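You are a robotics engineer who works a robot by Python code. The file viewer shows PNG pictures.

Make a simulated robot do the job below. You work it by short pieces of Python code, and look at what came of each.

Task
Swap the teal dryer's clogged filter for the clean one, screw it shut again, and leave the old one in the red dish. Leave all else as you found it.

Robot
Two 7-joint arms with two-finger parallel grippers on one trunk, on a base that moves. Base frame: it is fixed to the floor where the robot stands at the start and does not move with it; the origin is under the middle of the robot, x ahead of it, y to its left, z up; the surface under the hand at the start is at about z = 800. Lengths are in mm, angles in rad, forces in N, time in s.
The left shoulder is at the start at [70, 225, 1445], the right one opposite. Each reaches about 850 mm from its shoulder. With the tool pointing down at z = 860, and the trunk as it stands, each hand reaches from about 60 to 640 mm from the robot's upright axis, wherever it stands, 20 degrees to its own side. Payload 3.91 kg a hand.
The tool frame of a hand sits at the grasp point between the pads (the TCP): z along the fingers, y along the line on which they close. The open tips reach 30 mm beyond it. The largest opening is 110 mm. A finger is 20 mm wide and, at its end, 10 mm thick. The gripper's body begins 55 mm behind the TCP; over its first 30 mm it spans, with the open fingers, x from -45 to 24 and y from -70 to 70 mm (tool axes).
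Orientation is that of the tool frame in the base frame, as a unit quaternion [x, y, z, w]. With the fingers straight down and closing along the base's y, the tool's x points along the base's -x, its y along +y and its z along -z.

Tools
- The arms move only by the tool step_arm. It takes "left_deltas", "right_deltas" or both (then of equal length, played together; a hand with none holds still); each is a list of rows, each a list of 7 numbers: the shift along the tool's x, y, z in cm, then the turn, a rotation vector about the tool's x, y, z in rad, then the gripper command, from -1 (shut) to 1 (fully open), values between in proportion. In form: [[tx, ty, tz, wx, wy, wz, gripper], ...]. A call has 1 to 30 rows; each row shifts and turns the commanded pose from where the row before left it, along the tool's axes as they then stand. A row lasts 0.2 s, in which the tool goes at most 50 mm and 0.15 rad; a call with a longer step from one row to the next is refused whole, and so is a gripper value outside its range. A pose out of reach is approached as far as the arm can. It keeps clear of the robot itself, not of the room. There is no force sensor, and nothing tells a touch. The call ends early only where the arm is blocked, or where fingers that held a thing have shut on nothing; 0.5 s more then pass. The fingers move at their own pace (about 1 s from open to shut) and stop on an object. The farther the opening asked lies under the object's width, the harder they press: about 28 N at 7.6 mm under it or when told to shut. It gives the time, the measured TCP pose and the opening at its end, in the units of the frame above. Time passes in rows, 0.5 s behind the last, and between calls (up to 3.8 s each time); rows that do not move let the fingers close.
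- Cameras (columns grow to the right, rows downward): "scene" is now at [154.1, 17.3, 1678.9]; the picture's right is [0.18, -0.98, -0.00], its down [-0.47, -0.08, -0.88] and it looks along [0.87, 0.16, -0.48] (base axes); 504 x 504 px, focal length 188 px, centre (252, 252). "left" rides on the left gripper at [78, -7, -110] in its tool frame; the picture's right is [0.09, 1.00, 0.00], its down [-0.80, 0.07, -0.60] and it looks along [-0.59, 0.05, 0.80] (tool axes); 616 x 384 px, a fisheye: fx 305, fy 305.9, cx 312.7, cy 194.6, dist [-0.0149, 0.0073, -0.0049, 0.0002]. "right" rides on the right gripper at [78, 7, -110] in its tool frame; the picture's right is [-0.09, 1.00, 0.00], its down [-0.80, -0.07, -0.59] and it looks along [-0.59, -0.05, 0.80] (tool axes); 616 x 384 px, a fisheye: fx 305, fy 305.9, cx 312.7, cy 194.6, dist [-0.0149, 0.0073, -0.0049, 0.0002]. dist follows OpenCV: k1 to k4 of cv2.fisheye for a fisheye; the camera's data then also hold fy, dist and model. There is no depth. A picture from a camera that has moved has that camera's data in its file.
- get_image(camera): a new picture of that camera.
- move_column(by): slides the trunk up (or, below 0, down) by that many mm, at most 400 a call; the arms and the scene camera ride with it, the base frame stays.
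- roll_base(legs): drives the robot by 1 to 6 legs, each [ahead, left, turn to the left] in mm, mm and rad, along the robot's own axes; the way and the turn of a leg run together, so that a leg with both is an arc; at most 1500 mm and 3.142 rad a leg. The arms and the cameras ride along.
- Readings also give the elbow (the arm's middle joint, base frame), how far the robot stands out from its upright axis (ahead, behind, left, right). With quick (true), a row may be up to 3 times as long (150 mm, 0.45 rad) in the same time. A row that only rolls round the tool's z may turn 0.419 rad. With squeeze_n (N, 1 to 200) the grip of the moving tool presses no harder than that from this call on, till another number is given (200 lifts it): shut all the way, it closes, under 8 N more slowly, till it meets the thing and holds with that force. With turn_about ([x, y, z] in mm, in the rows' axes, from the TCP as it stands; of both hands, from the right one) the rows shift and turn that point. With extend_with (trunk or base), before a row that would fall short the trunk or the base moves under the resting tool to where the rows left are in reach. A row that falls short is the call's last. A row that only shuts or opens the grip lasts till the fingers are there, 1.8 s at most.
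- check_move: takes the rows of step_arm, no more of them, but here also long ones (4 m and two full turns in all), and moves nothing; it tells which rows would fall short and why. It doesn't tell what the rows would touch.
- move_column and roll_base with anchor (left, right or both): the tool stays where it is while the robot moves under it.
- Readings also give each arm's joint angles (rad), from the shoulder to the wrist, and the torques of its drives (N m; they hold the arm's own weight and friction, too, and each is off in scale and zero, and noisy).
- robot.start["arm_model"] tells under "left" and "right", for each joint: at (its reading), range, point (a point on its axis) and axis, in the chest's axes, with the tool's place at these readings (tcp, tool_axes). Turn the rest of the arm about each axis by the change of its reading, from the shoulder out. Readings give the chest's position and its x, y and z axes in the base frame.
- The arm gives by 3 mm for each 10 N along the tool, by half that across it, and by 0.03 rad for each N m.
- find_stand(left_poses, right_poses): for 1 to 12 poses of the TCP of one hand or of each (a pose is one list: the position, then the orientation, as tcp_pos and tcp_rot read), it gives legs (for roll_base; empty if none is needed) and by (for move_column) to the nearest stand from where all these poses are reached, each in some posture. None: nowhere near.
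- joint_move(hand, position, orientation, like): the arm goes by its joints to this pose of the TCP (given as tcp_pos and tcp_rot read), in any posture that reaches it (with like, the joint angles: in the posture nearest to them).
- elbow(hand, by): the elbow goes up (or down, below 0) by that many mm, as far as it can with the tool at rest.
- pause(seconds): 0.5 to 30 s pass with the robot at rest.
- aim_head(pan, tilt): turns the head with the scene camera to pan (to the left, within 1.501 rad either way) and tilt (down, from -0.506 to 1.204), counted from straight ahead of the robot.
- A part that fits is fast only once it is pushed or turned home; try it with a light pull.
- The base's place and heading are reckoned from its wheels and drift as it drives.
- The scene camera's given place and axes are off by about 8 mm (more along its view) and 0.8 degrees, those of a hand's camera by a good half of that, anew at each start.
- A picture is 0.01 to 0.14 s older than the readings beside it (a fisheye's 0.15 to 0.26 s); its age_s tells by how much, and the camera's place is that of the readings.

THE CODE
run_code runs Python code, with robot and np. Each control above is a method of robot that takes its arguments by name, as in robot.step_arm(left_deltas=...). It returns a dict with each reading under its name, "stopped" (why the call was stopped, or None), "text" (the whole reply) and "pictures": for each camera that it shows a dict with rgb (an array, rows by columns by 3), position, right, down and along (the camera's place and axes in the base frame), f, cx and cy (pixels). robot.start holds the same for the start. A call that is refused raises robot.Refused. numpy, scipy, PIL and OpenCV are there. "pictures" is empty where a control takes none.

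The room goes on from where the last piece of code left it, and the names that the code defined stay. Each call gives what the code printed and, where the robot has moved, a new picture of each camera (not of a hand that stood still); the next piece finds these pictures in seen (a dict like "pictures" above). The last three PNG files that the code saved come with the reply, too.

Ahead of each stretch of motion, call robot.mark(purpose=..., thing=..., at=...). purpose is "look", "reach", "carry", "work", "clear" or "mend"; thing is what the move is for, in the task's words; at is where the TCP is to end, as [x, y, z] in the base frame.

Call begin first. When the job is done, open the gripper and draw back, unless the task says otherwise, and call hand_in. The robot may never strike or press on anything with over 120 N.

Request:
begin()

```text
The code runs in /workdir/runs/start0.
clock: 0.0
left_tcp_pos: [337.8, 163.9, 1000.2]
left_tcp_rot: [0.0, 1.0, 0.0, -0.001]
left_gripper_width: 110.1
left_joint angles: [-0.361, 0.007, -0.126, 2.079, -0.258, -1.721, 0.375]
left_joint torques: [3.82, -1.07, -0.34, 9.93, -0.02, -0.01, 0.08]
left_elbow: [-16.9, 223.2, 1153.2]
right_tcp_pos: [496.7, -167.0, 1214.2]
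right_tcp_rot: [0.0, 1.0, 0.002, 0.0]
right_gripper_width: 110.0
right_joint angles: [1.833, 0.651, -1.812, 1.702, -1.461, 0.194, 2.609]
right_joint torques: [17.73, -0.15, 7.18, -1.55, -0.1, 0.0, 0.0]
right_elbow: [312.0, -391.0, 1504.1]
trunk travel left (down, up): [-940.0, 0.0]
robot x, y, heading: [1.1, 1.0, 0.004]
stands out: [547.0, 265.0, 280.0, 465.0]
chest position: [5.1, 1.0, 1445.0]
chest axes: [[1.0, 0.0, -0.0032], [0.0, 1.0, 0.0004], [0.0032, -0.0004, 1.0]]
head pan, tilt: [0.18, 0.492]
at 0 s; pictures: scene, right, left
```

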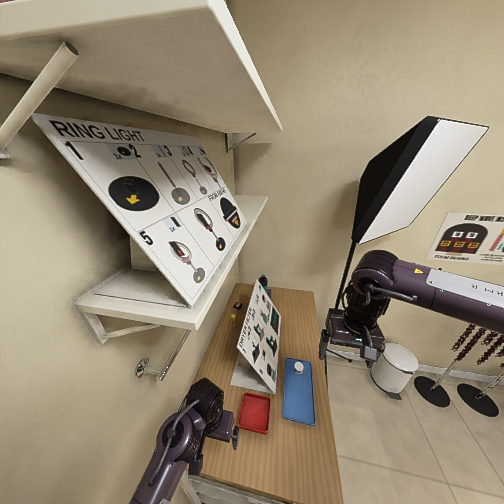

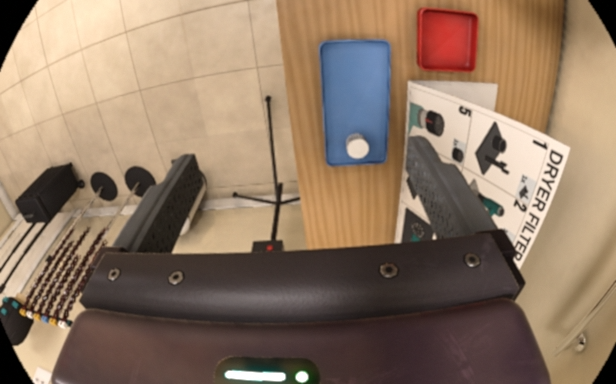

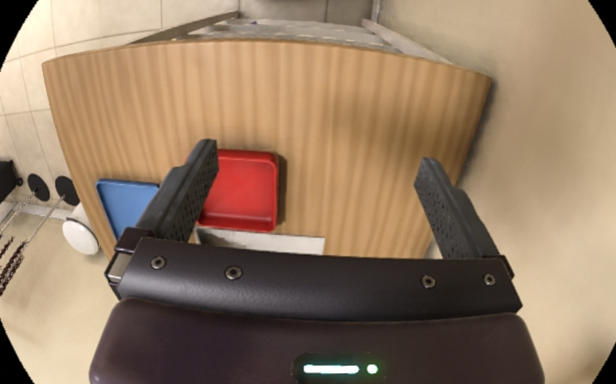

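```python
import numpy as np, cv2, json
from PIL import Image
st=robot.start
print(st.keys())
for k,v in st.items():
    if k not in('pictures','text'): print(k,v)
for c,p in st['pictures'].items():
    print(c,{k:(v if k!='rgb' else v.shape) for k,v in p.items()})
def save(img,name,box=None,s=3):
    if box: img=img[box[1]:box[3],box[0]:box[2]]
    Image.fromarray(cv2.resize(img,None,fx=s,fy=s,interpolation=cv2.INTER_CUBIC)).save(name)
save(st['pictures']['scene']['rgb'],'a.png',(170,250,370,504),5)
save(st['pictures']['right']['rgb'],'b.png',(300,0,616,280),4)
```

```text
dict_keys(['stopped', 'text', 'clock', 'left_tcp_pos', 'left_tcp_rot', 'left_gripper_width', 'left_joint angles', 'left_joint torques', 'left_elbow', 'right_tcp_pos', 'right_tcp_rot', 'right_gripper_width', 'right_joint angles', 'right_joint torques', 'right_elbow', 'trunk travel left (down, up)', 'robot x, y, heading', 'stands out', 'chest position', 'chest axes', 'head pan, tilt', 'pictures', 'arm_model'])
stopped None
clock 0.0
left_tcp_pos [337.8, 163.9, 1000.2]
left_tcp_rot [0.0, 1.0, 0.0, -0.001]
left_gripper_width 110.1
left_joint angles [-0.361, 0.007, -0.126, 2.079, -0.258, -1.721, 0.375]
left_joint torques [3.82, -1.07, -0.34, 9.93, -0.02, -0.01, 0.08]
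left_elbow [-16.9, 223.2, 1153.2]
right_tcp_pos [496.7, -167.0, 1214.2]
right_tcp_rot [0.0, 1.0, 0.002, 0.0]
right_gripper_width 110.0
right_joint angles [1.833, 0.651, -1.812, 1.702, -1.461, 0.194, 2.609]
right_joint torques [17.73, -0.15, 7.18, -1.55, -0.1, 0.0, 0.0]
right_elbow [312.0, -391.0, 1504.1]
trunk travel left (down, up) [-940.0, 0.0]
robot x, y, heading [1.1, 1.0, 0.004]
stands out [547.0, 265.0, 280.0, 465.0]
chest position [5.1, 1.0, 1445.0]
chest axes [[1.0, 0.0, -0.0032], [0.0, 1.0, 0.0004], [0.0032, -0.0004, 1.0]]
head pan, tilt [0.18, 0.492]
arm_model {'left': {'at': [-0.36198, 0.00698, -0.12601, 2.07816, -0.25848, -1.72072, 0.37594], 'range': [[-1.15192, 2.96706], [-0.40143, 2.56563], [-2.56563, 2.56563], [0.03491, 2.51327], [-1.46608, 1.46608], [-2.00713, 2.00713], [-3.00197, 3.00197]], 'point': [[65.4, 155.6, 0.3], [65.4, 225.6, 0.3], [33.8, 226.2, -84.0], [-21.4, 225.1, -287.6], [261.4, 191.8, -264.7], [330.3, 164.5, -253.1], [330.6, 164.5, -308.1]], 'axis': [[0.0, -1.0, 0.0004], [0.9363, -0.0002, -0.3512], [0.3512, -0.0067, 0.9363], [-0.1201, -0.992, 0.038], [-0.1441, 0.0553, 0.988], [-0.3672, -0.9301, -0.0015], [-0.0053, 0.0005, 1.0]], 'slides': [False, False, False, False, False, False, False], 'tcp': [331.4, 164.4, -443.1], 'tool_axes': [[-1.0, 0.0, -0.0053], [0.0, 1.0, -0.0005], [0.0053, -0.0005, -1.0]]}, 'right': {'at': [1.83347, 0.65014, -1.81148, 1.70239, -1.46136, 0.19426, 2.60927], 'range': [[-1.15192, 2.96706], [-0.40143, 2.56563], [-2.56563, 2.56563], [0.03491, 2.51327], [-1.46608, 1.46608], [-2.00713, 2.00713], [-3.00197, 3.00197]], 'point': [[65.4, -154.4, 0.5], [65.4, -224.4, 0.5], [134.5, -278.8, 19.3], [308.4, -390.5, 61.8], [474.5, -159.4, 36.4], [487.4, -166.7, -37.1], [487.8, -166.6, -92.1]], 'axis': [[0.0, -1.0, 0.0004], [0.2627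, -0.0004, -0.9649], [0.768, -0.6052, 0.2093], [-0.1159, 0.1902, 0.9749], [0.8441, -0.4985, 0.1976], [0.5078, 0.8615, 0.0043], [0.0061, 0.0014, -1.0]], 'slides': [False, False, False, False, False, False, False], 'tcp': [488.6, -166.4, -227.1], 'tool_axes': [[-1.0, 0.0003, -0.0061], [0.0003, 1.0, 0.0014], [0.0061, 0.0014, -1.0]]}}
scene {'position': array([ 154.1,   17.3, 1678.9]), 'right': array([ 0.1791, -0.9838, -0.001 ]), 'down': array([-0.4678, -0.0843, -0.8798]), 'along': array([ 0.8655,  0.1581, -0.4753]), 'f': 188.3, 'cx': 252.0, 'cy': 252.0, 'age_s': 0.095, 'rgb': (504, 504, 3)}
right {'position': array([ 418.9, -159.5, 1325. ]), 'right': array([0.0886, 0.9961, 0.0027]), 'down': array([ 0.8009, -0.0729,  0.5944]), 'along': array([ 0.5922, -0.0505, -0.8042]), 'f': 305.0, 'cx': 312.7, 'cy': 194.6, 'fy': 305.9, 'dist': array([-0.0149,  0.0073, -0.0049,  0.0002]), 'model': 'fisheye', 'age_s': 0.223, 'rgb': (384, 616, 3)}
left {'position': array([ 261. ,  157.1, 1108.4]), 'right': array([-8.750e-02,  9.961e-01,  9.000e-04]), 'down': array([0.8022, 0.0699, 0.593 ]), 'along': array([ 0.5907,  0.0526, -0.8052]), 'f': 305.0, 'cx': 312.7, 'cy': 194.6, 'fy': 305.9, 'dist': array([-0.0149,  0.0073, -0.0049,  0.0002]), 'model': 'fisheye', 'age_s': 0.227, 'rgb': (384, 616, 3)}
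at 0 s; pictures: a.png, b.png
```

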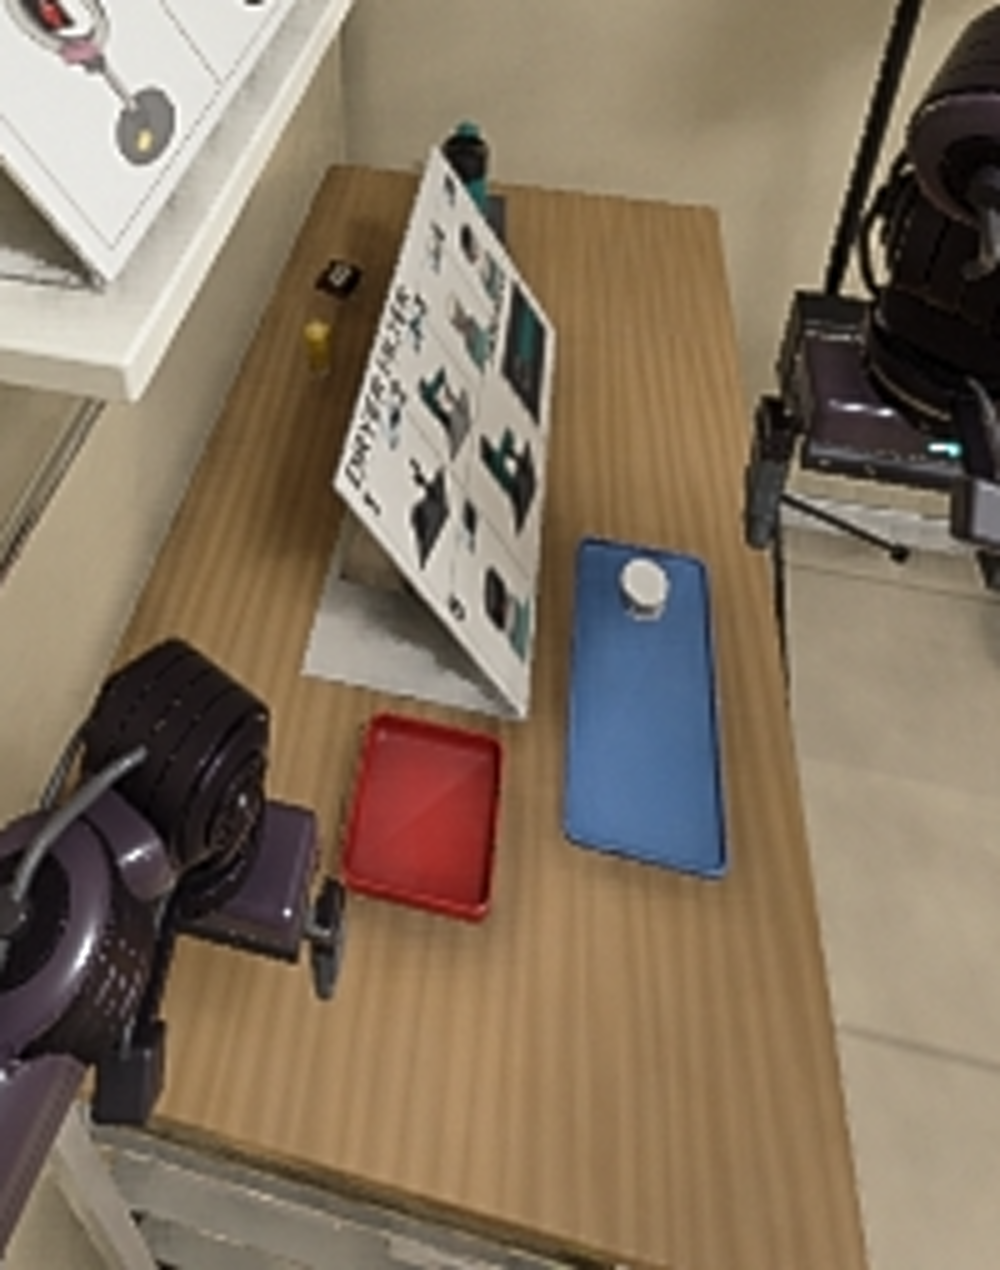

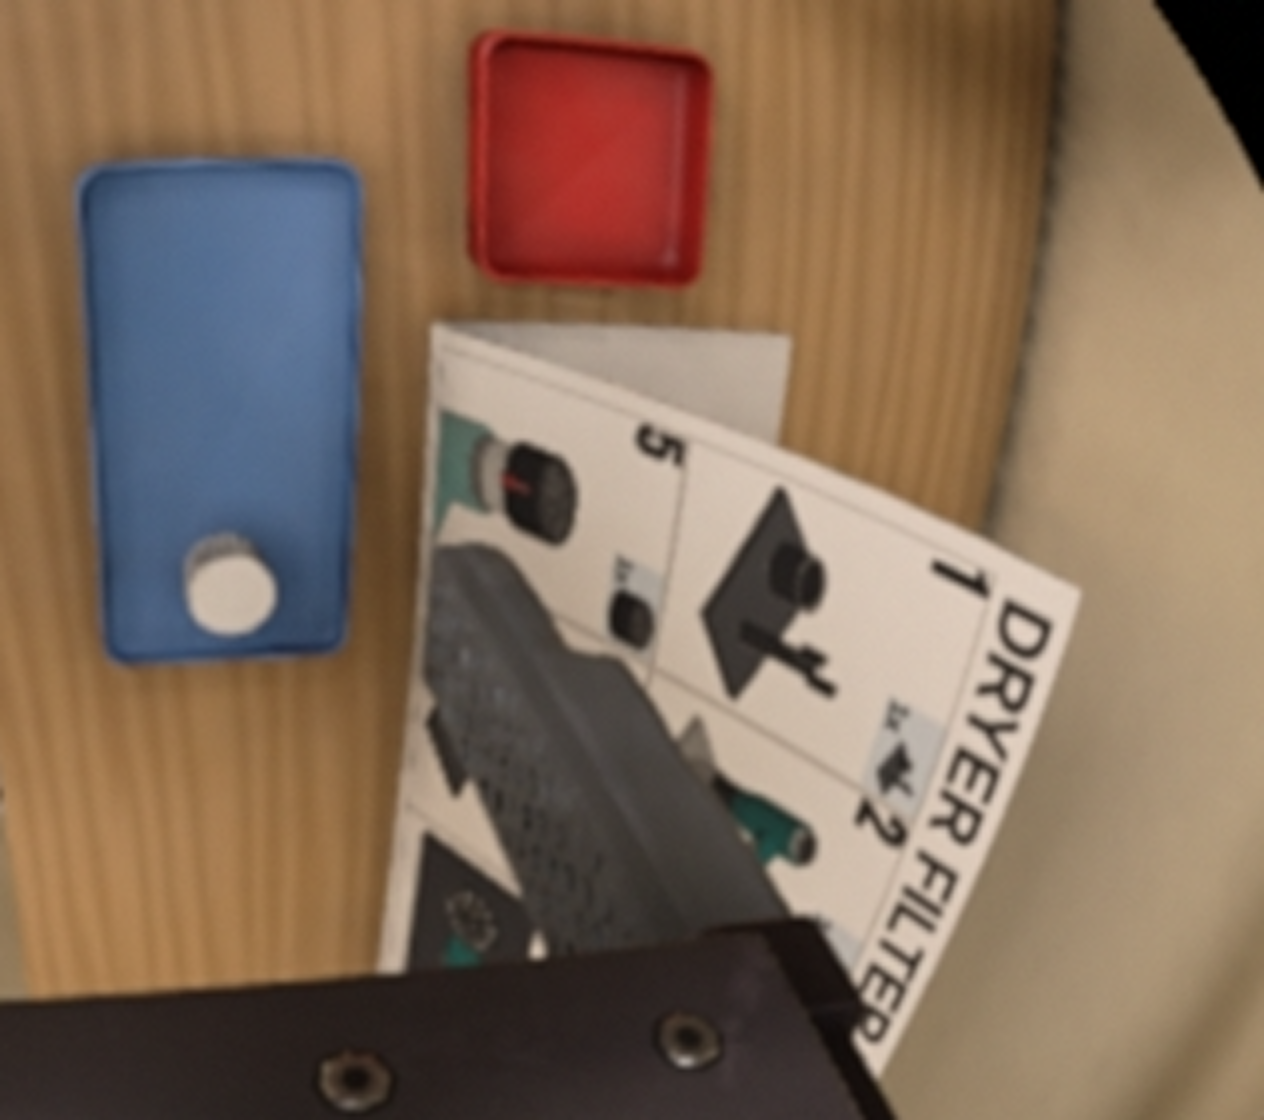

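```python
from scipy.spatial.transform import Rotation as R
def ray(p,u,v):
    if p.get('model')=='fisheye':
        x=(u-p['cx'])/p['f']; y=(v-p['cy'])/p['fy']
        td=np.hypot(x,y); k=p['dist']; t=td
        for i in range(30):
            t2=t*t
            f=t*(1+k[0]*t2+k[1]*t2**2+k[2]*t2**3+k[3]*t2**4)-td
            df=1+3*k[0]*t2+5*k[1]*t2**2+7*k[2]*t2**3+9*k[3]*t2**4
            t-=f/df
        s=np.sin(t)/td if td>1e-9 else 1
        d=np.array([x*s,y*s,np.cos(t)])
    else:
        d=np.array([(u-p['cx'])/p['f'],(v-p['cy'])/p['f'],1.]); d/=np.linalg.norm(d)
    D=d[0]*np.array(p['right'])+d[1]*np.array(p['down'])+d[2]*np.array(p['along'])
    return np.array(p['position'],float),D/np.linalg.norm(D)
def onz(p,u,v,z):
    o,d=ray(p,u,v); return o+d*(z-o[2])/d[2]
def proj(p,X):
    X=np.atleast_2d(np.array(X,float))-np.array(p['position'])
    x=X@np.array(p['right']);y=X@np.array(p['down']);z=X@np.array(p['along'])
    if p.get('model')=='fisheye':
        r=np.hypot(x,y)+1e-12;t=np.arctan2(r,z);k=p['dist'];t2=t*t
        td=t*(1+k[0]*t2+k[1]*t2**2+k[2]*t2**3+k[3]*t2**4)
        return np.stack([p['cx']+p['f']*td*x/r,p['cy']+p['fy']*td*y/r],-1)
    return np.stack([p['cx']+p['f']*x/z,p['cy']+p['f']*y/z],-1)
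def tri(obs):
    A=np.zeros((3,3));b=np.zeros(3);rs=[]
    for p,u,v in obs:
        o,d=ray(p,u,v);M=np.eye(3)-np.outer(d,d);A+=M;b+=M@o;rs.append((o,M))
    X=np.linalg.solve(A,b)
    return X,[round(float(np.linalg.norm(M@(X-o))),1) for o,M in rs]
np.set_printoptions(precision=1,suppress=True)
S0=st['pictures']['scene'];R0=st['pictures']['right'];L0=st['pictures']['left']
print('filter top',tri([(S0,299,367.3),(R0,357.7,147.8)]))
print('dish corner',tri([(S0,267,433),(R0,418,9)]))
for n,(u,v) in dict(farL=(236,283),farR=(313.5,291),nearR=(343,503),nearL=(188,475),dish=(255,413),tray1=(283,417),tray2=(315,425),tray3=(311,361),tray4=(286,358),card1=(275,393),card2=(281,316),cardback=(231,384),stand=(271,290),yellow=(234,324),dark=(237,306)).items():
    print(n,onz(S0,u,v,800))
for n,(u,v) in dict(nearR=(42,62),nearL=(492,77),dish=(240,190)).items(): print('L',n,onz(L0,u,v,800))
for n,(u,v) in dict(edge1=(277,0),edge2=(306,248),dish=(447,40)).items(): print('R',n,onz(R0,u,v,800))
for n,(u,v) in dict(tripod1=(268,98),tripod2=(235,195),tri_c=(279,203),disc1=(140,182),disc2=(104,186),box=(75,190)).items(): print('R floor',n,onz(R0,u,v,0))
for n,(u,v) in dict(tripod1=(350,360),bin=(388,388),disc1=(432,391),disc2=(478,400),wall1=(420,370),wall2=(503,385)).items(): print('S floor',n,onz(S0,u,v,0))
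save(S0['rgb'],'a.png',None,2.5)
save(R0['rgb'],'b.png',None,2.2)
```

```text
filter top (array([683.4, -99.1, 824.8]), [3.6, 3.6])
dish corner (array([436.3,  15.8, 809.5]), [1.0, 1.0])
farL [1250.2  340.2  800. ]
farR [1259.1 -224.1  800. ]
nearR [ 329.2 -211.8  800. ]
nearL [299.3 244.8 800. ]
dish [489.4  67.7 800. ]
tray1 [496.1 -37.5 800. ]
tray2 [ 493.4 -152.8  800. ]
tray3 [ 734.9 -160.2  800. ]
tray4 [728.6 -43.4 800. ]
card1 [570.3  -2.2 800. ]
card2 [987.2  -7.7 800. ]
cardback [570.7 185.3 800. ]
stand [1216.4   73.6  800. ]
yellow [879.1 255.4 800. ]
dark [1020.4  273.8  800. ]
L nearR [ 302.9 -196.5  800. ]
L nearL [304.7 365.8 800. ]
L dish [488.1  84.9 800. ]
R edge1 [ 410.8 -215.4  800. ]
R edge2 [ 968.1 -223.7  800. ]
R dish [489.5  74.  800. ]
R floor tripod1 [ 835.3 -396.4    0. ]
R floor tripod2 [1358.4 -670.7    0. ]
R floor tri_c [1435.1 -433.7    0. ]
R floor disc1 [ 1210.9 -1246.9     0. ]
R floor disc2 [ 1208.  -1550.5     0. ]
R floor box [ 1209.3 -1851.5     0. ]
S floor tripod1 [1336.4 -671.5    0. ]
S floor bin [1146.5 -909.2    0. ]
S floor disc1 [ 1185.2 -1242.3     0. ]
S floor disc2 [ 1178.7 -1547.9     0. ]
S floor wall1 [ 1350.4 -1244.9    -0. ]
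S floor wall2 [ 1337.3 -1837.1     0. ]
at 0 s; pictures: a.png, b.png
```

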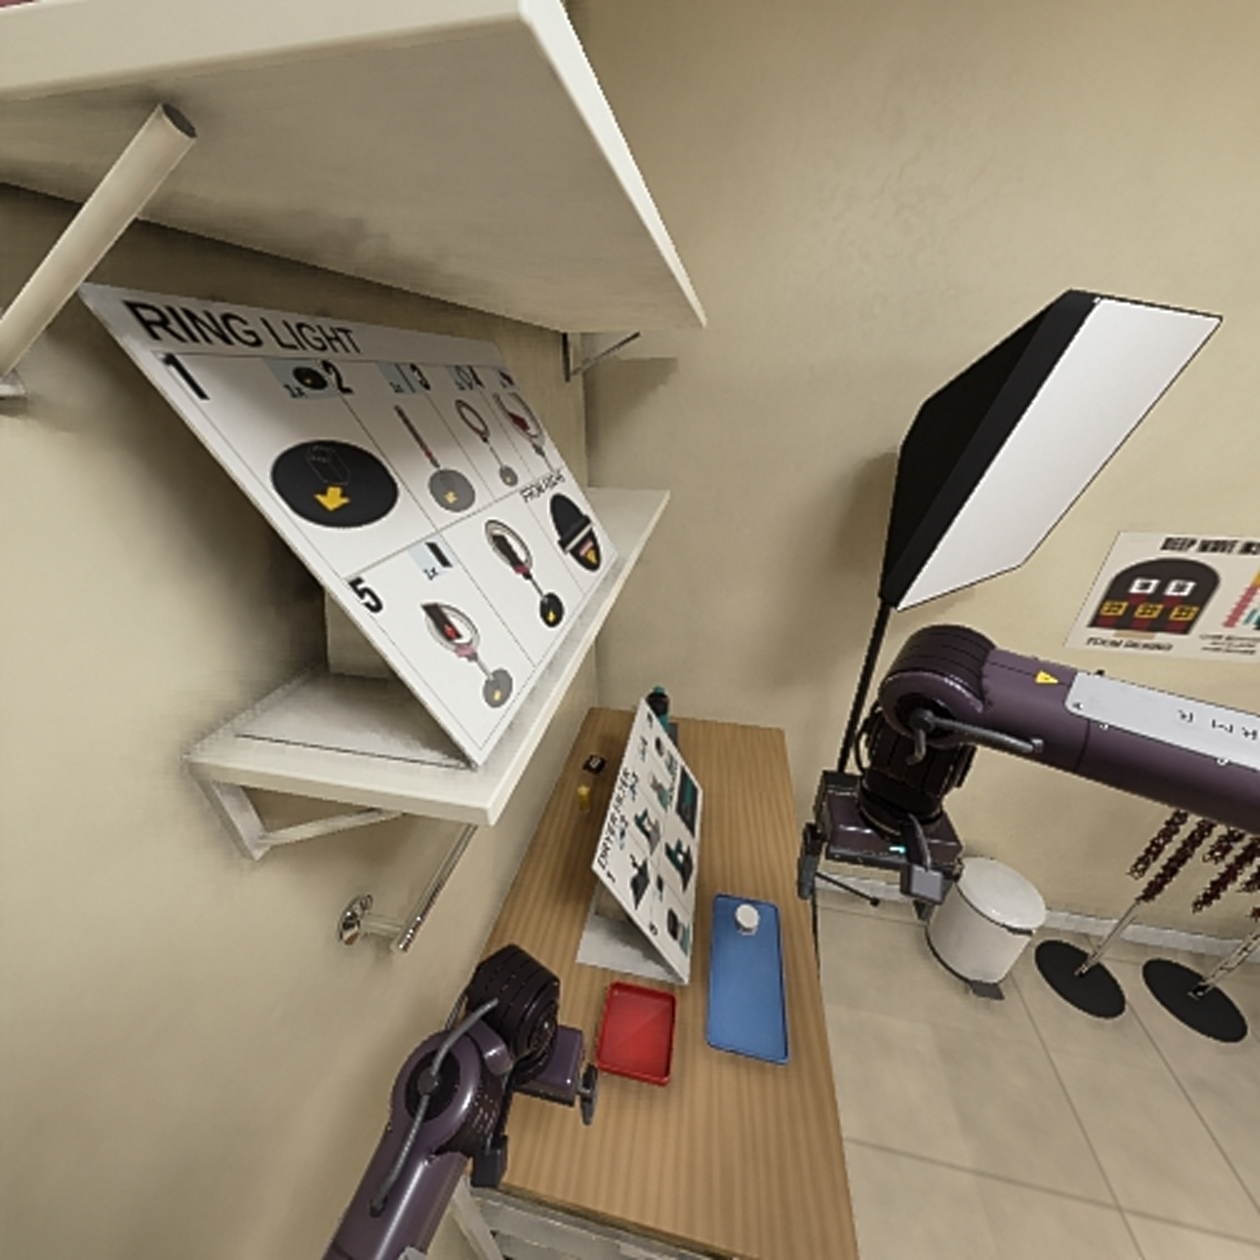

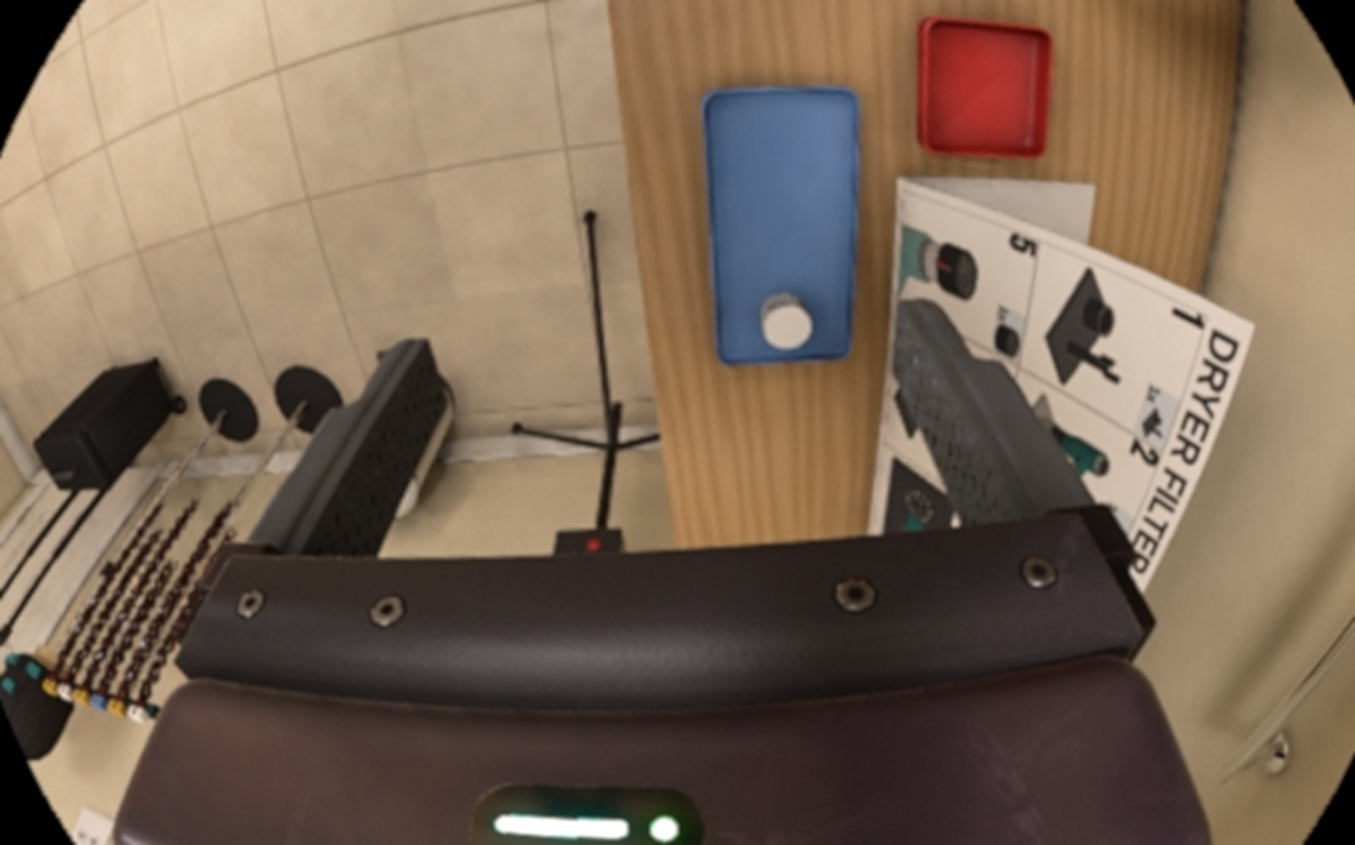

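```python
robot.mark(purpose="look",thing="floor in front of the table",at=[496.7,-167.0,1214.2])
r=robot.aim_head(pan=-1.1,tilt=0.85)
print(r['text'])
S1=r['pictures']['scene'] if 'scene' in r['pictures'] else robot.get_image(camera='scene')['pictures']['scene']
save(S1['rgb'],'a.png',None,2.5)
```

```text
clock: 1.9
left_tcp_pos: [337.9, 163.7, 1000.3]
left_tcp_rot: [0.0, 1.0, 0.001, -0.001]
left_gripper_width: 110.1
left_joint angles: [-0.361, 0.007, -0.127, 2.077, -0.258, -1.723, 0.377]
left_joint torques: [3.91, -1.1, -0.29, 10.01, -0.03, -0.02, 0.07]
left_elbow: [-18.3, 225.5, 1157.9]
right_tcp_pos: [497.1, -166.8, 1214.4]
right_tcp_rot: [0.0, 1.0, 0.002, -0.001]
right_gripper_width: 110.0
right_joint angles: [1.833, 0.649, -1.812, 1.7, -1.463, 0.195, 2.608]
right_joint torques: [17.72, -0.28, 7.13, -1.49, -0.09, 0.01, 0.0]
right_elbow: [316.3, -393.5, 1507.7]
trunk travel left (down, up): [-940.0, 0.0]
robot x, y, heading: [1.1, 1.0, 0.004]
stands out: [548.0, 265.0, 280.0, 465.0]
chest position: [5.1, 0.9, 1445.0]
chest axes: [[1.0, 0.0, -0.0032], [0.0, 1.0, 0.0005], [0.0032, -0.0005, 1.0]]
head pan, tilt: [-1.098, 0.85]
at 2 s; pictures: scene, a.png
```

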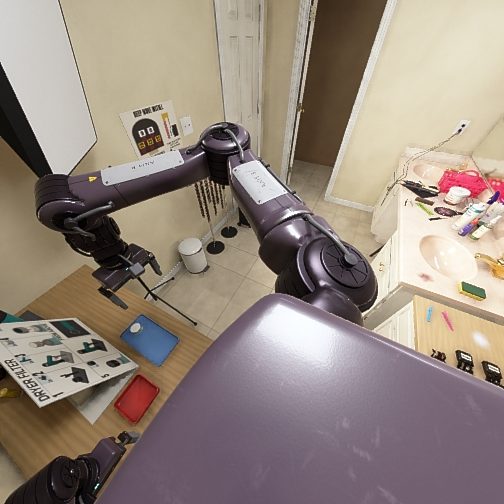

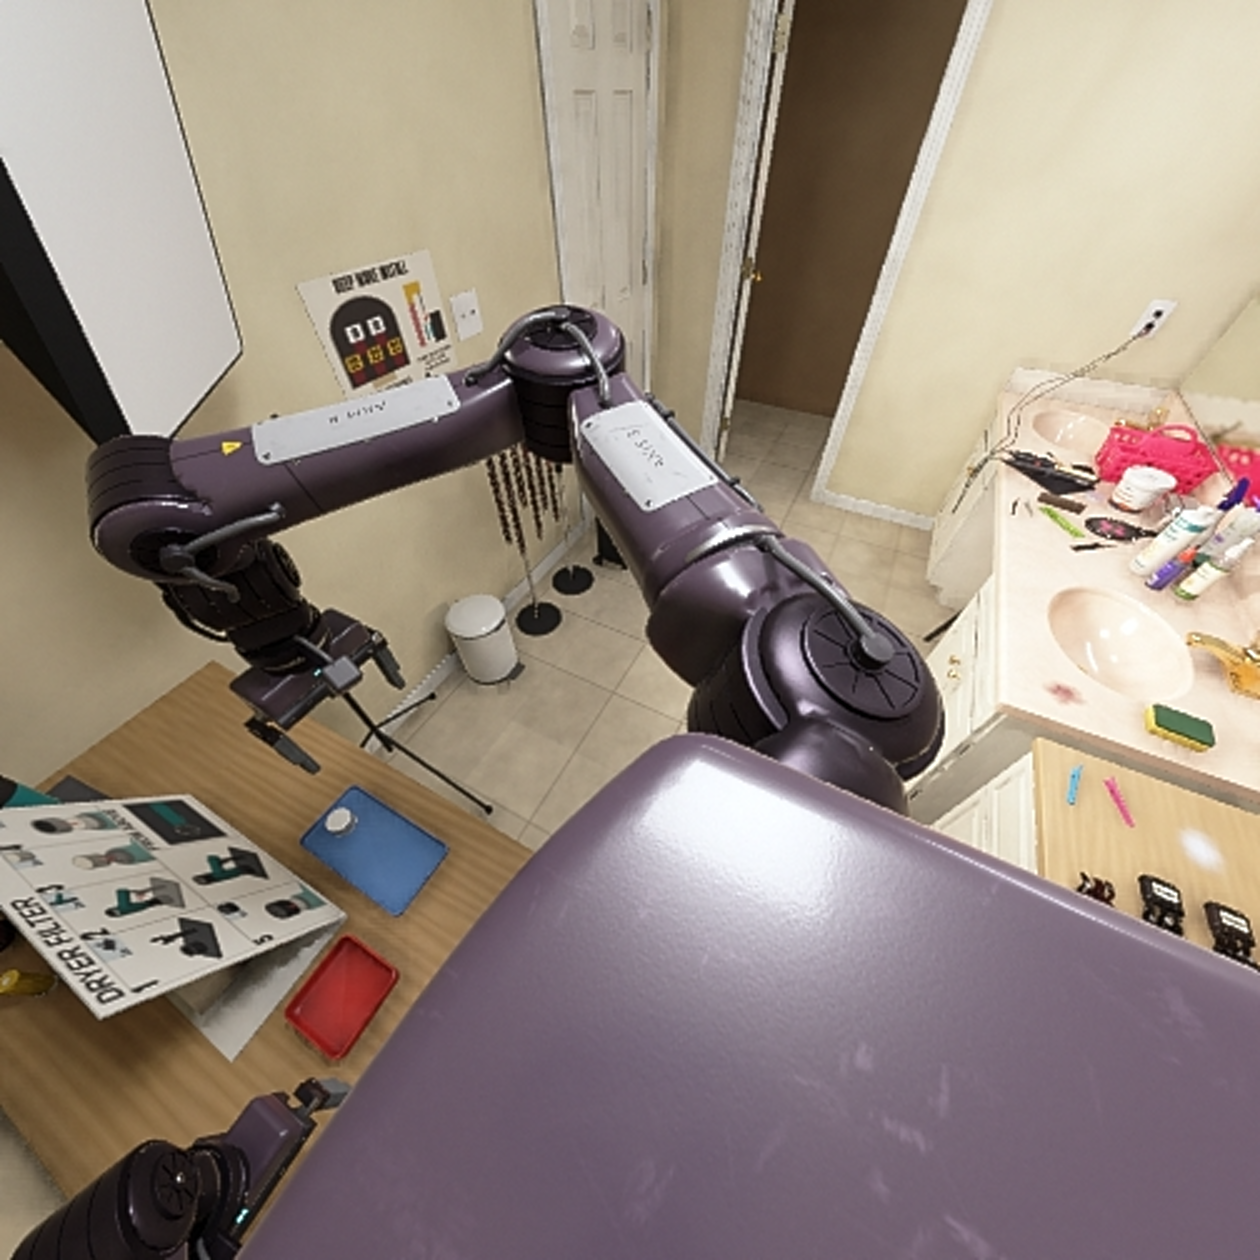

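```python
print({k:v for k,v in S1.items() if k!='rgb'})
for z in (750,800,850):
  for n,(u,v) in dict(t2corner=(1035/2.5,738/2.5),t2edge=(1037/2.5,870/2.5),van=(1000/2.5,705/2.5),van2=(1000/2.5,395/2.5)).items(): print(z,n,onz(S1,u,v,z))
for n,(u,v) in dict(foot1=(490/2.5,810/2.5),foot2=(435/2.5,696/2.5),bin=(490/2.5,670/2.5),vanfloor=(930/2.5,580/2.5),stick=(925/2.5,638/2.5),vanbase=(910/2.5,815/2.5)).items(): print(n,onz(S1,u,v,0))
print('table corner',tri([(S0,313.5,291),(S1,215/2.5,661/2.5)]))
print('softbox low front',tri([(S0,1022/2.5,566/2.5),(S1,241/2.5,353/2.5)]))
print('foot1',tri([(R0,268,98),(S1,490/2.5,810/2.5)]))
print('hub',tri([(R0,279,203),(S1,378/2.5,731/2.5)]))
print('pole bottom',tri([(R0,281,184),(S1,388/2.5,748/2.5)]))
print('card top near',tri([(S0,170+337/5,250+486/5),(S1,102/2.5,1017/2.5),(R0,570,147.5)]))
print('card bottom near',tri([(S0,170+527/5,250+718/5),(S1,346/2.5,915/2.5),(R0,408.3,81)]))
print('card bottom far',tri([(S0,170+555/5,250+330/5),(S1,190/2.5,795/2.5)]))
print('filter top',tri([(S0,299,367.3),(R0,357.7,147.8),(S1,340/2.5,819/2.5)]))
def ony(p,u,v,y):
    o,d=ray(p,u,v); return o+d*(y-o[1])/d[1]
def onx(p,u,v,x):
    o,d=ray(p,u,v); return o+d*(x-o[0])/d[0]
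a=ony(S0,187/2.5,757/2.5,370);print('shelf near wall',a)
print(onz(S0,492/2.5,808/2.5,a[2]),onz(S0,668/2.5,490/2.5,a[2]))
a=ony(S0,567/2.5,331/2.5,370);print('upper shelf far wall',a)
print(onz(S0,705/2.5,327/2.5,a[2]),onz(S0,522/2.5,22/2.5,a[2]))
for x in (1050,1100,1150,1200): print('dryer top',onx(S0,170+466/5,250+140/5,x))
for x in (900,1000,1100,1200): print('softbox',onx(S0,897/2.5,608/2.5,x),onx(S0,1095/2.5,297/2.5,x),onx(S0,1221/2.5,317/2.5,x))
```

```text
{'position': array([  94. ,  -76.6, 1645.6]), 'right': array([-0.9, -0.5,  0. ]), 'down': array([-0.3,  0.7, -0.7]), 'along': array([ 0.3, -0.6, -0.8]), 'f': 188.3, 'cx': 252.0, 'cy': 252.0, 'age_s': 0.112}
750 t2corner [-449.5 -897.5  750. ]
750 t2edge [-439.6 -604.6  750. ]
750 van [-384.2 -955.3  750. ]
750 van2 [ -395.7 -2798.6   750. ]
800 t2corner [-419.2 -851.6  800. ]
800 t2edge [-409.8 -575.2  800. ]
800 van [-357.5 -906.3  800. ]
800 van2 [ -368.3 -2646.6   800. ]
850 t2corner [-388.8 -805.8  850. ]
850 t2edge [-380.  -545.7  850. ]
850 van [-330.8 -857.2  850. ]
850 van2 [ -341.  -2494.7   850. ]
foot1 [ 800.9 -398.8    0. ]
foot2 [1298.6 -671.3    0. ]
bin [1180.2 -881.6    0. ]
vanfloor [ -469.1 -2371.6     0. ]
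stick [ -480.1 -1938.3     0. ]
vanbase [ -503.5 -1047.5     0. ]
table corner (array([1439.3, -260.7,  645.1]), [9.9, 9.9])
softbox low front (array([1271.4, -654.6, 1303.1]), [6.4, 6.4])
foot1 (array([ 927. , -452.4, -292.9]), [3.6, 3.6])
hub (array([1919.4, -581.6, -657.8]), [21.1, 21.1])
pole bottom (array([1454.9, -449. , -218. ]), [5.7, 5.7])
card top near (array([ 557.3,  140.9, 1069.2]), [4.7, 11.0, 6.5])
card bottom near (array([565.2,  -3.8, 797.3]), [4.0, 9.7, 6.7])
card bottom far (array([1103.3,   -8.2,  669. ]), [6.6, 6.6])
filter top (array([ 690.3, -102.5,  804.2]), [1.5, 9.7, 10.8])
shelf near wall [ 343.8  370.  1442.3]
[ 340.4  138.7 1442.3] [1282.   132.1 1442.3]
upper shelf far wall [1323.9  370.  1764.8]
[1284.8   69.9 1764.8] [ 339.8   81.3 1764.8]
dryer top [1050.   114.4 1020. ]
dryer top [1100.   119.8  983.3]
dryer top [1150.   125.2  946.5]
dryer top [1200.   130.6  909.7]
softbox [ 900.  -281.3 1351. ] [ 900.  -392.3 1758.2] [ 900.  -526.1 1736.6]
softbox [1000.  -321.4 1307. ] [1000.  -447.2 1768.9] [1000.  -599.  1744.3]
softbox [1100.  -361.4 1263.1] [1100.  -502.1 1779.5] [1100.  -671.8 1752.1]
softbox [1200.  -401.5 1219.1] [1200.  -557.  1790.1] [1200.  -744.7 1759.8]
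at 2 s; pictures: none, as the robot has not moved
```

```python
save(L0['rgb'],'a.png',(180,0,440,60),5)
AM=st['arm_model']
def fk(hand,q,full=False):
    m=AM[hand]; Rm=np.eye(3); t=np.zeros(3); pts=[]
    for i in range(7):
        p=np.array(m['point'][i]);a=np.array(m['axis'][i]);a=a/np.linalg.norm(a)
        pts.append(Rm@p+t)
        Ri=R.from_rotvec(a*(q[i]-m['at'][i])).as_matrix()
        t=t+Rm@(p-Ri@p); Rm=Rm@Ri
    tcp=Rm@np.array(m['tcp'])+t; ax=Rm@np.array(m['tool_axes']).T
    return (tcp,ax,np.array(pts)) if full else (tcp,ax)
print(fk('right',r['right_joint angles']))
for P in ([1130,120,950],[1130,120,1030]):
    print(robot.find_stand(right_poses=[P+[0,1,0,0]])['text'])
print(onz(L0,295,2,0),onz(L0,295,2,200))
```

```text
(array([ 488.7, -166.8, -227.3]), array([[-1.,  0.,  0.],
       [ 0.,  1., -0.],
       [-0., -0., -1.]]))
legs: [[900.0, 825.0, 0.0]]
by: -200.0
legs: [[900.0, 825.0, 0.0]]
by: -100.0
[267.6  98.    0. ] [266.4 108.6 200. ]
at 2 s; pictures: scene, a.png
```

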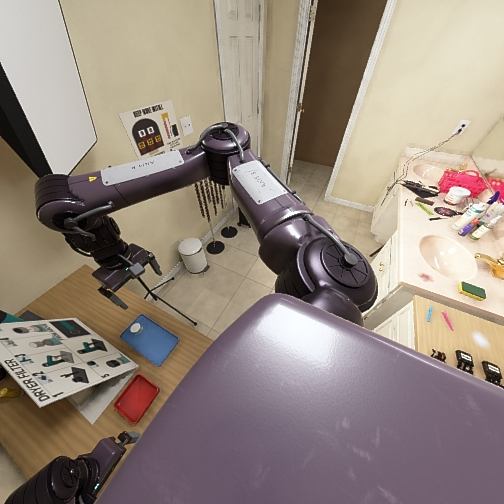

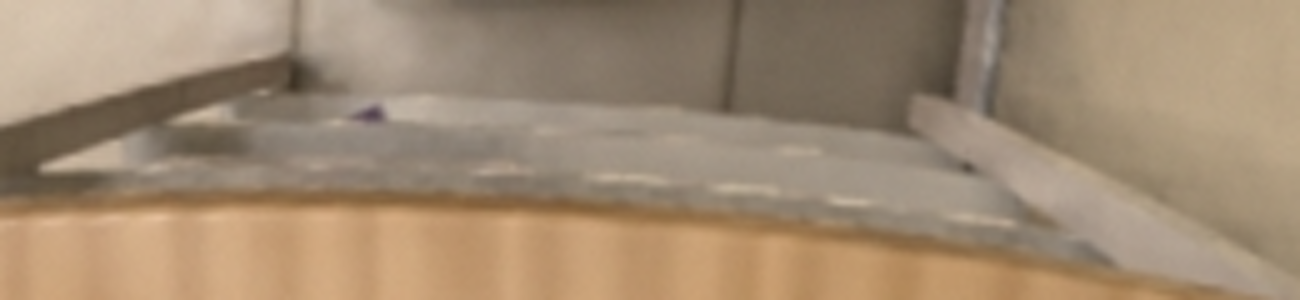

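```python
def leg_to(cur,goal):
    th=goal[2]-cur[2]; c,s=np.cos(cur[2]),np.sin(cur[2])
    D=np.array([[c,s],[-s,c]])@(np.array(goal[:2],float)-np.array(cur[:2]))
    if abs(th)>1e-4:
        V=np.array([[np.sin(th),-(1-np.cos(th))],[1-np.cos(th),np.sin(th)]])/th
        D=np.linalg.solve(V,D)
    return [float(D[0]),float(D[1]),float(th)]
cur=r['robot x, y, heading']
l1=leg_to(cur,[-10,-500,cur[2]]); l2=leg_to([-10,-500,cur[2]],[400,-600,1.57])
print(l1,l2)
robot.mark(purpose="reach",thing="teal dryer",at=[567,-103,1214])
r=robot.roll_base(legs=[l1,l2])
print(r['text'])
```

```text
[-13.103905856122676, -500.9515921237439, 0.0] [242.67269349606718, -400.6803495365204, 1.566]
clock: 9.3
left_tcp_pos: [230.4, -247.5, 999.3]
left_tcp_rot: [-0.7, 0.714, 0.0, -0.001]
left_gripper_width: 110.1
left_joint angles: [-0.361, 0.007, -0.127, 2.077, -0.258, -1.723, 0.377]
left_joint torques: [3.97, -1.35, -0.33, 9.95, -0.02, -0.02, 0.08]
left_elbow: [162.1, -601.0, 1156.2]
right_tcp_pos: [564.3, -95.0, 1214.0]
right_tcp_rot: [-0.7, 0.714, 0.001, -0.003]
right_gripper_width: 110.0
right_joint angles: [1.833, 0.649, -1.812, 1.7, -1.461, 0.195, 2.608]
right_joint torques: [17.3, -0.34, 7.07, -1.5, -0.09, -0.02, 0.02]
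right_elbow: [785.0, -282.6, 1503.2]
trunk travel left (down, up): [-940.0, 0.0]
robot x, y, heading: [386.8, -586.0, 1.548]
stands out: [548.0, 265.0, 280.0, 465.0]
chest position: [386.3, -583.0, 1443.1]
chest axes: [[0.0187, 0.9998, -0.0034], [-0.9998, 0.0187, 0.0005], [0.0005, 0.0034, 1.0]]
head pan, tilt: [-1.098, 0.85]
cut short: leg 2
at 9 s; pictures: scene, right, left
```

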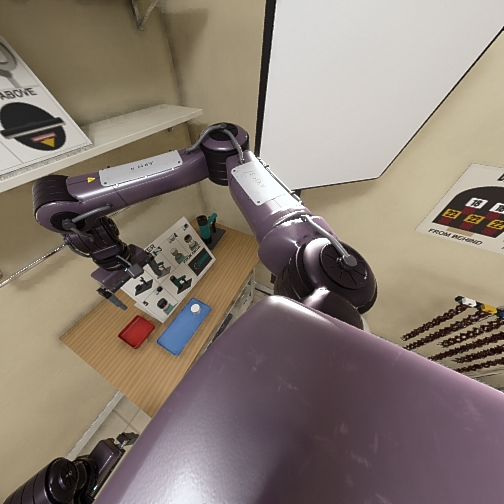

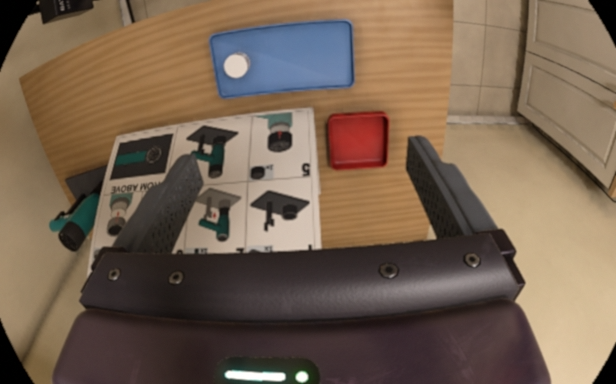

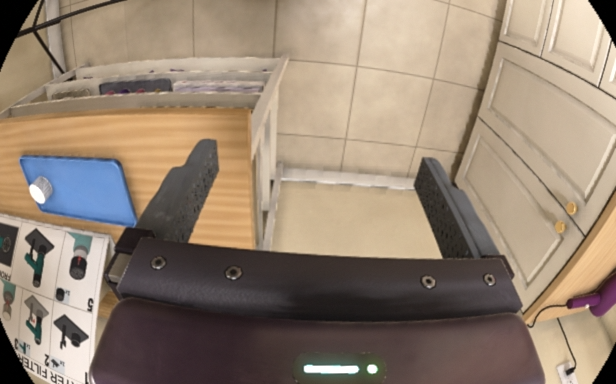

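```python
print(r['stopped'], [k for k in r.keys()])
S2=seen['scene'];R2=seen['right'];L2=seen['left']
save(S2['rgb'],'a.png',None,2.5)
save(R2['rgb'],'b.png',(20,90,340,270),4)
save(L2['rgb'],'c.png',(0,0,320,200),4)
print('softbox low near',tri([(S0,897/2.5,608/2.5),(S2,262,195)]))
print('softbox low far',tri([(S0,1022/2.5,566/2.5),(S2,380,178)]))
print('filter top',tri([(R0,357.7,147.8),(R2,235.5,66.5),(L2,37,193)]))
print('hub',tri([(R0,279,203),(L2,34,30)]))
print('pole bottom',tri([(R0,281,184),(L2,43,0)]))
```

```text
None ['stopped', 'text', 'clock', 'left_tcp_pos', 'left_tcp_rot', 'left_gripper_width', 'left_joint angles', 'left_joint torques', 'left_elbow', 'right_tcp_pos', 'right_tcp_rot', 'right_gripper_width', 'right_joint angles', 'right_joint torques', 'right_elbow', 'trunk travel left (down, up)', 'robot x, y, heading', 'stands out', 'chest position', 'chest axes', 'head pan, tilt', 'cut short', 'pictures']
softbox low near (array([ 939.6, -298.6, 1330.2]), [3.2, 3.2])
softbox low far (array([1211.4, -619.9, 1329. ]), [0.3, 0.3])
filter top (array([691.3, -85. , 816.2]), [12.0, 7.0, 6.8])
hub (array([1207.5, -364.6,  287.6]), [10.4, 10.4])
pole bottom (array([1144.5, -405.4,  262.5]), [49.6, 49.6])
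at 9 s; pictures: a.png, b.png, c.png
```

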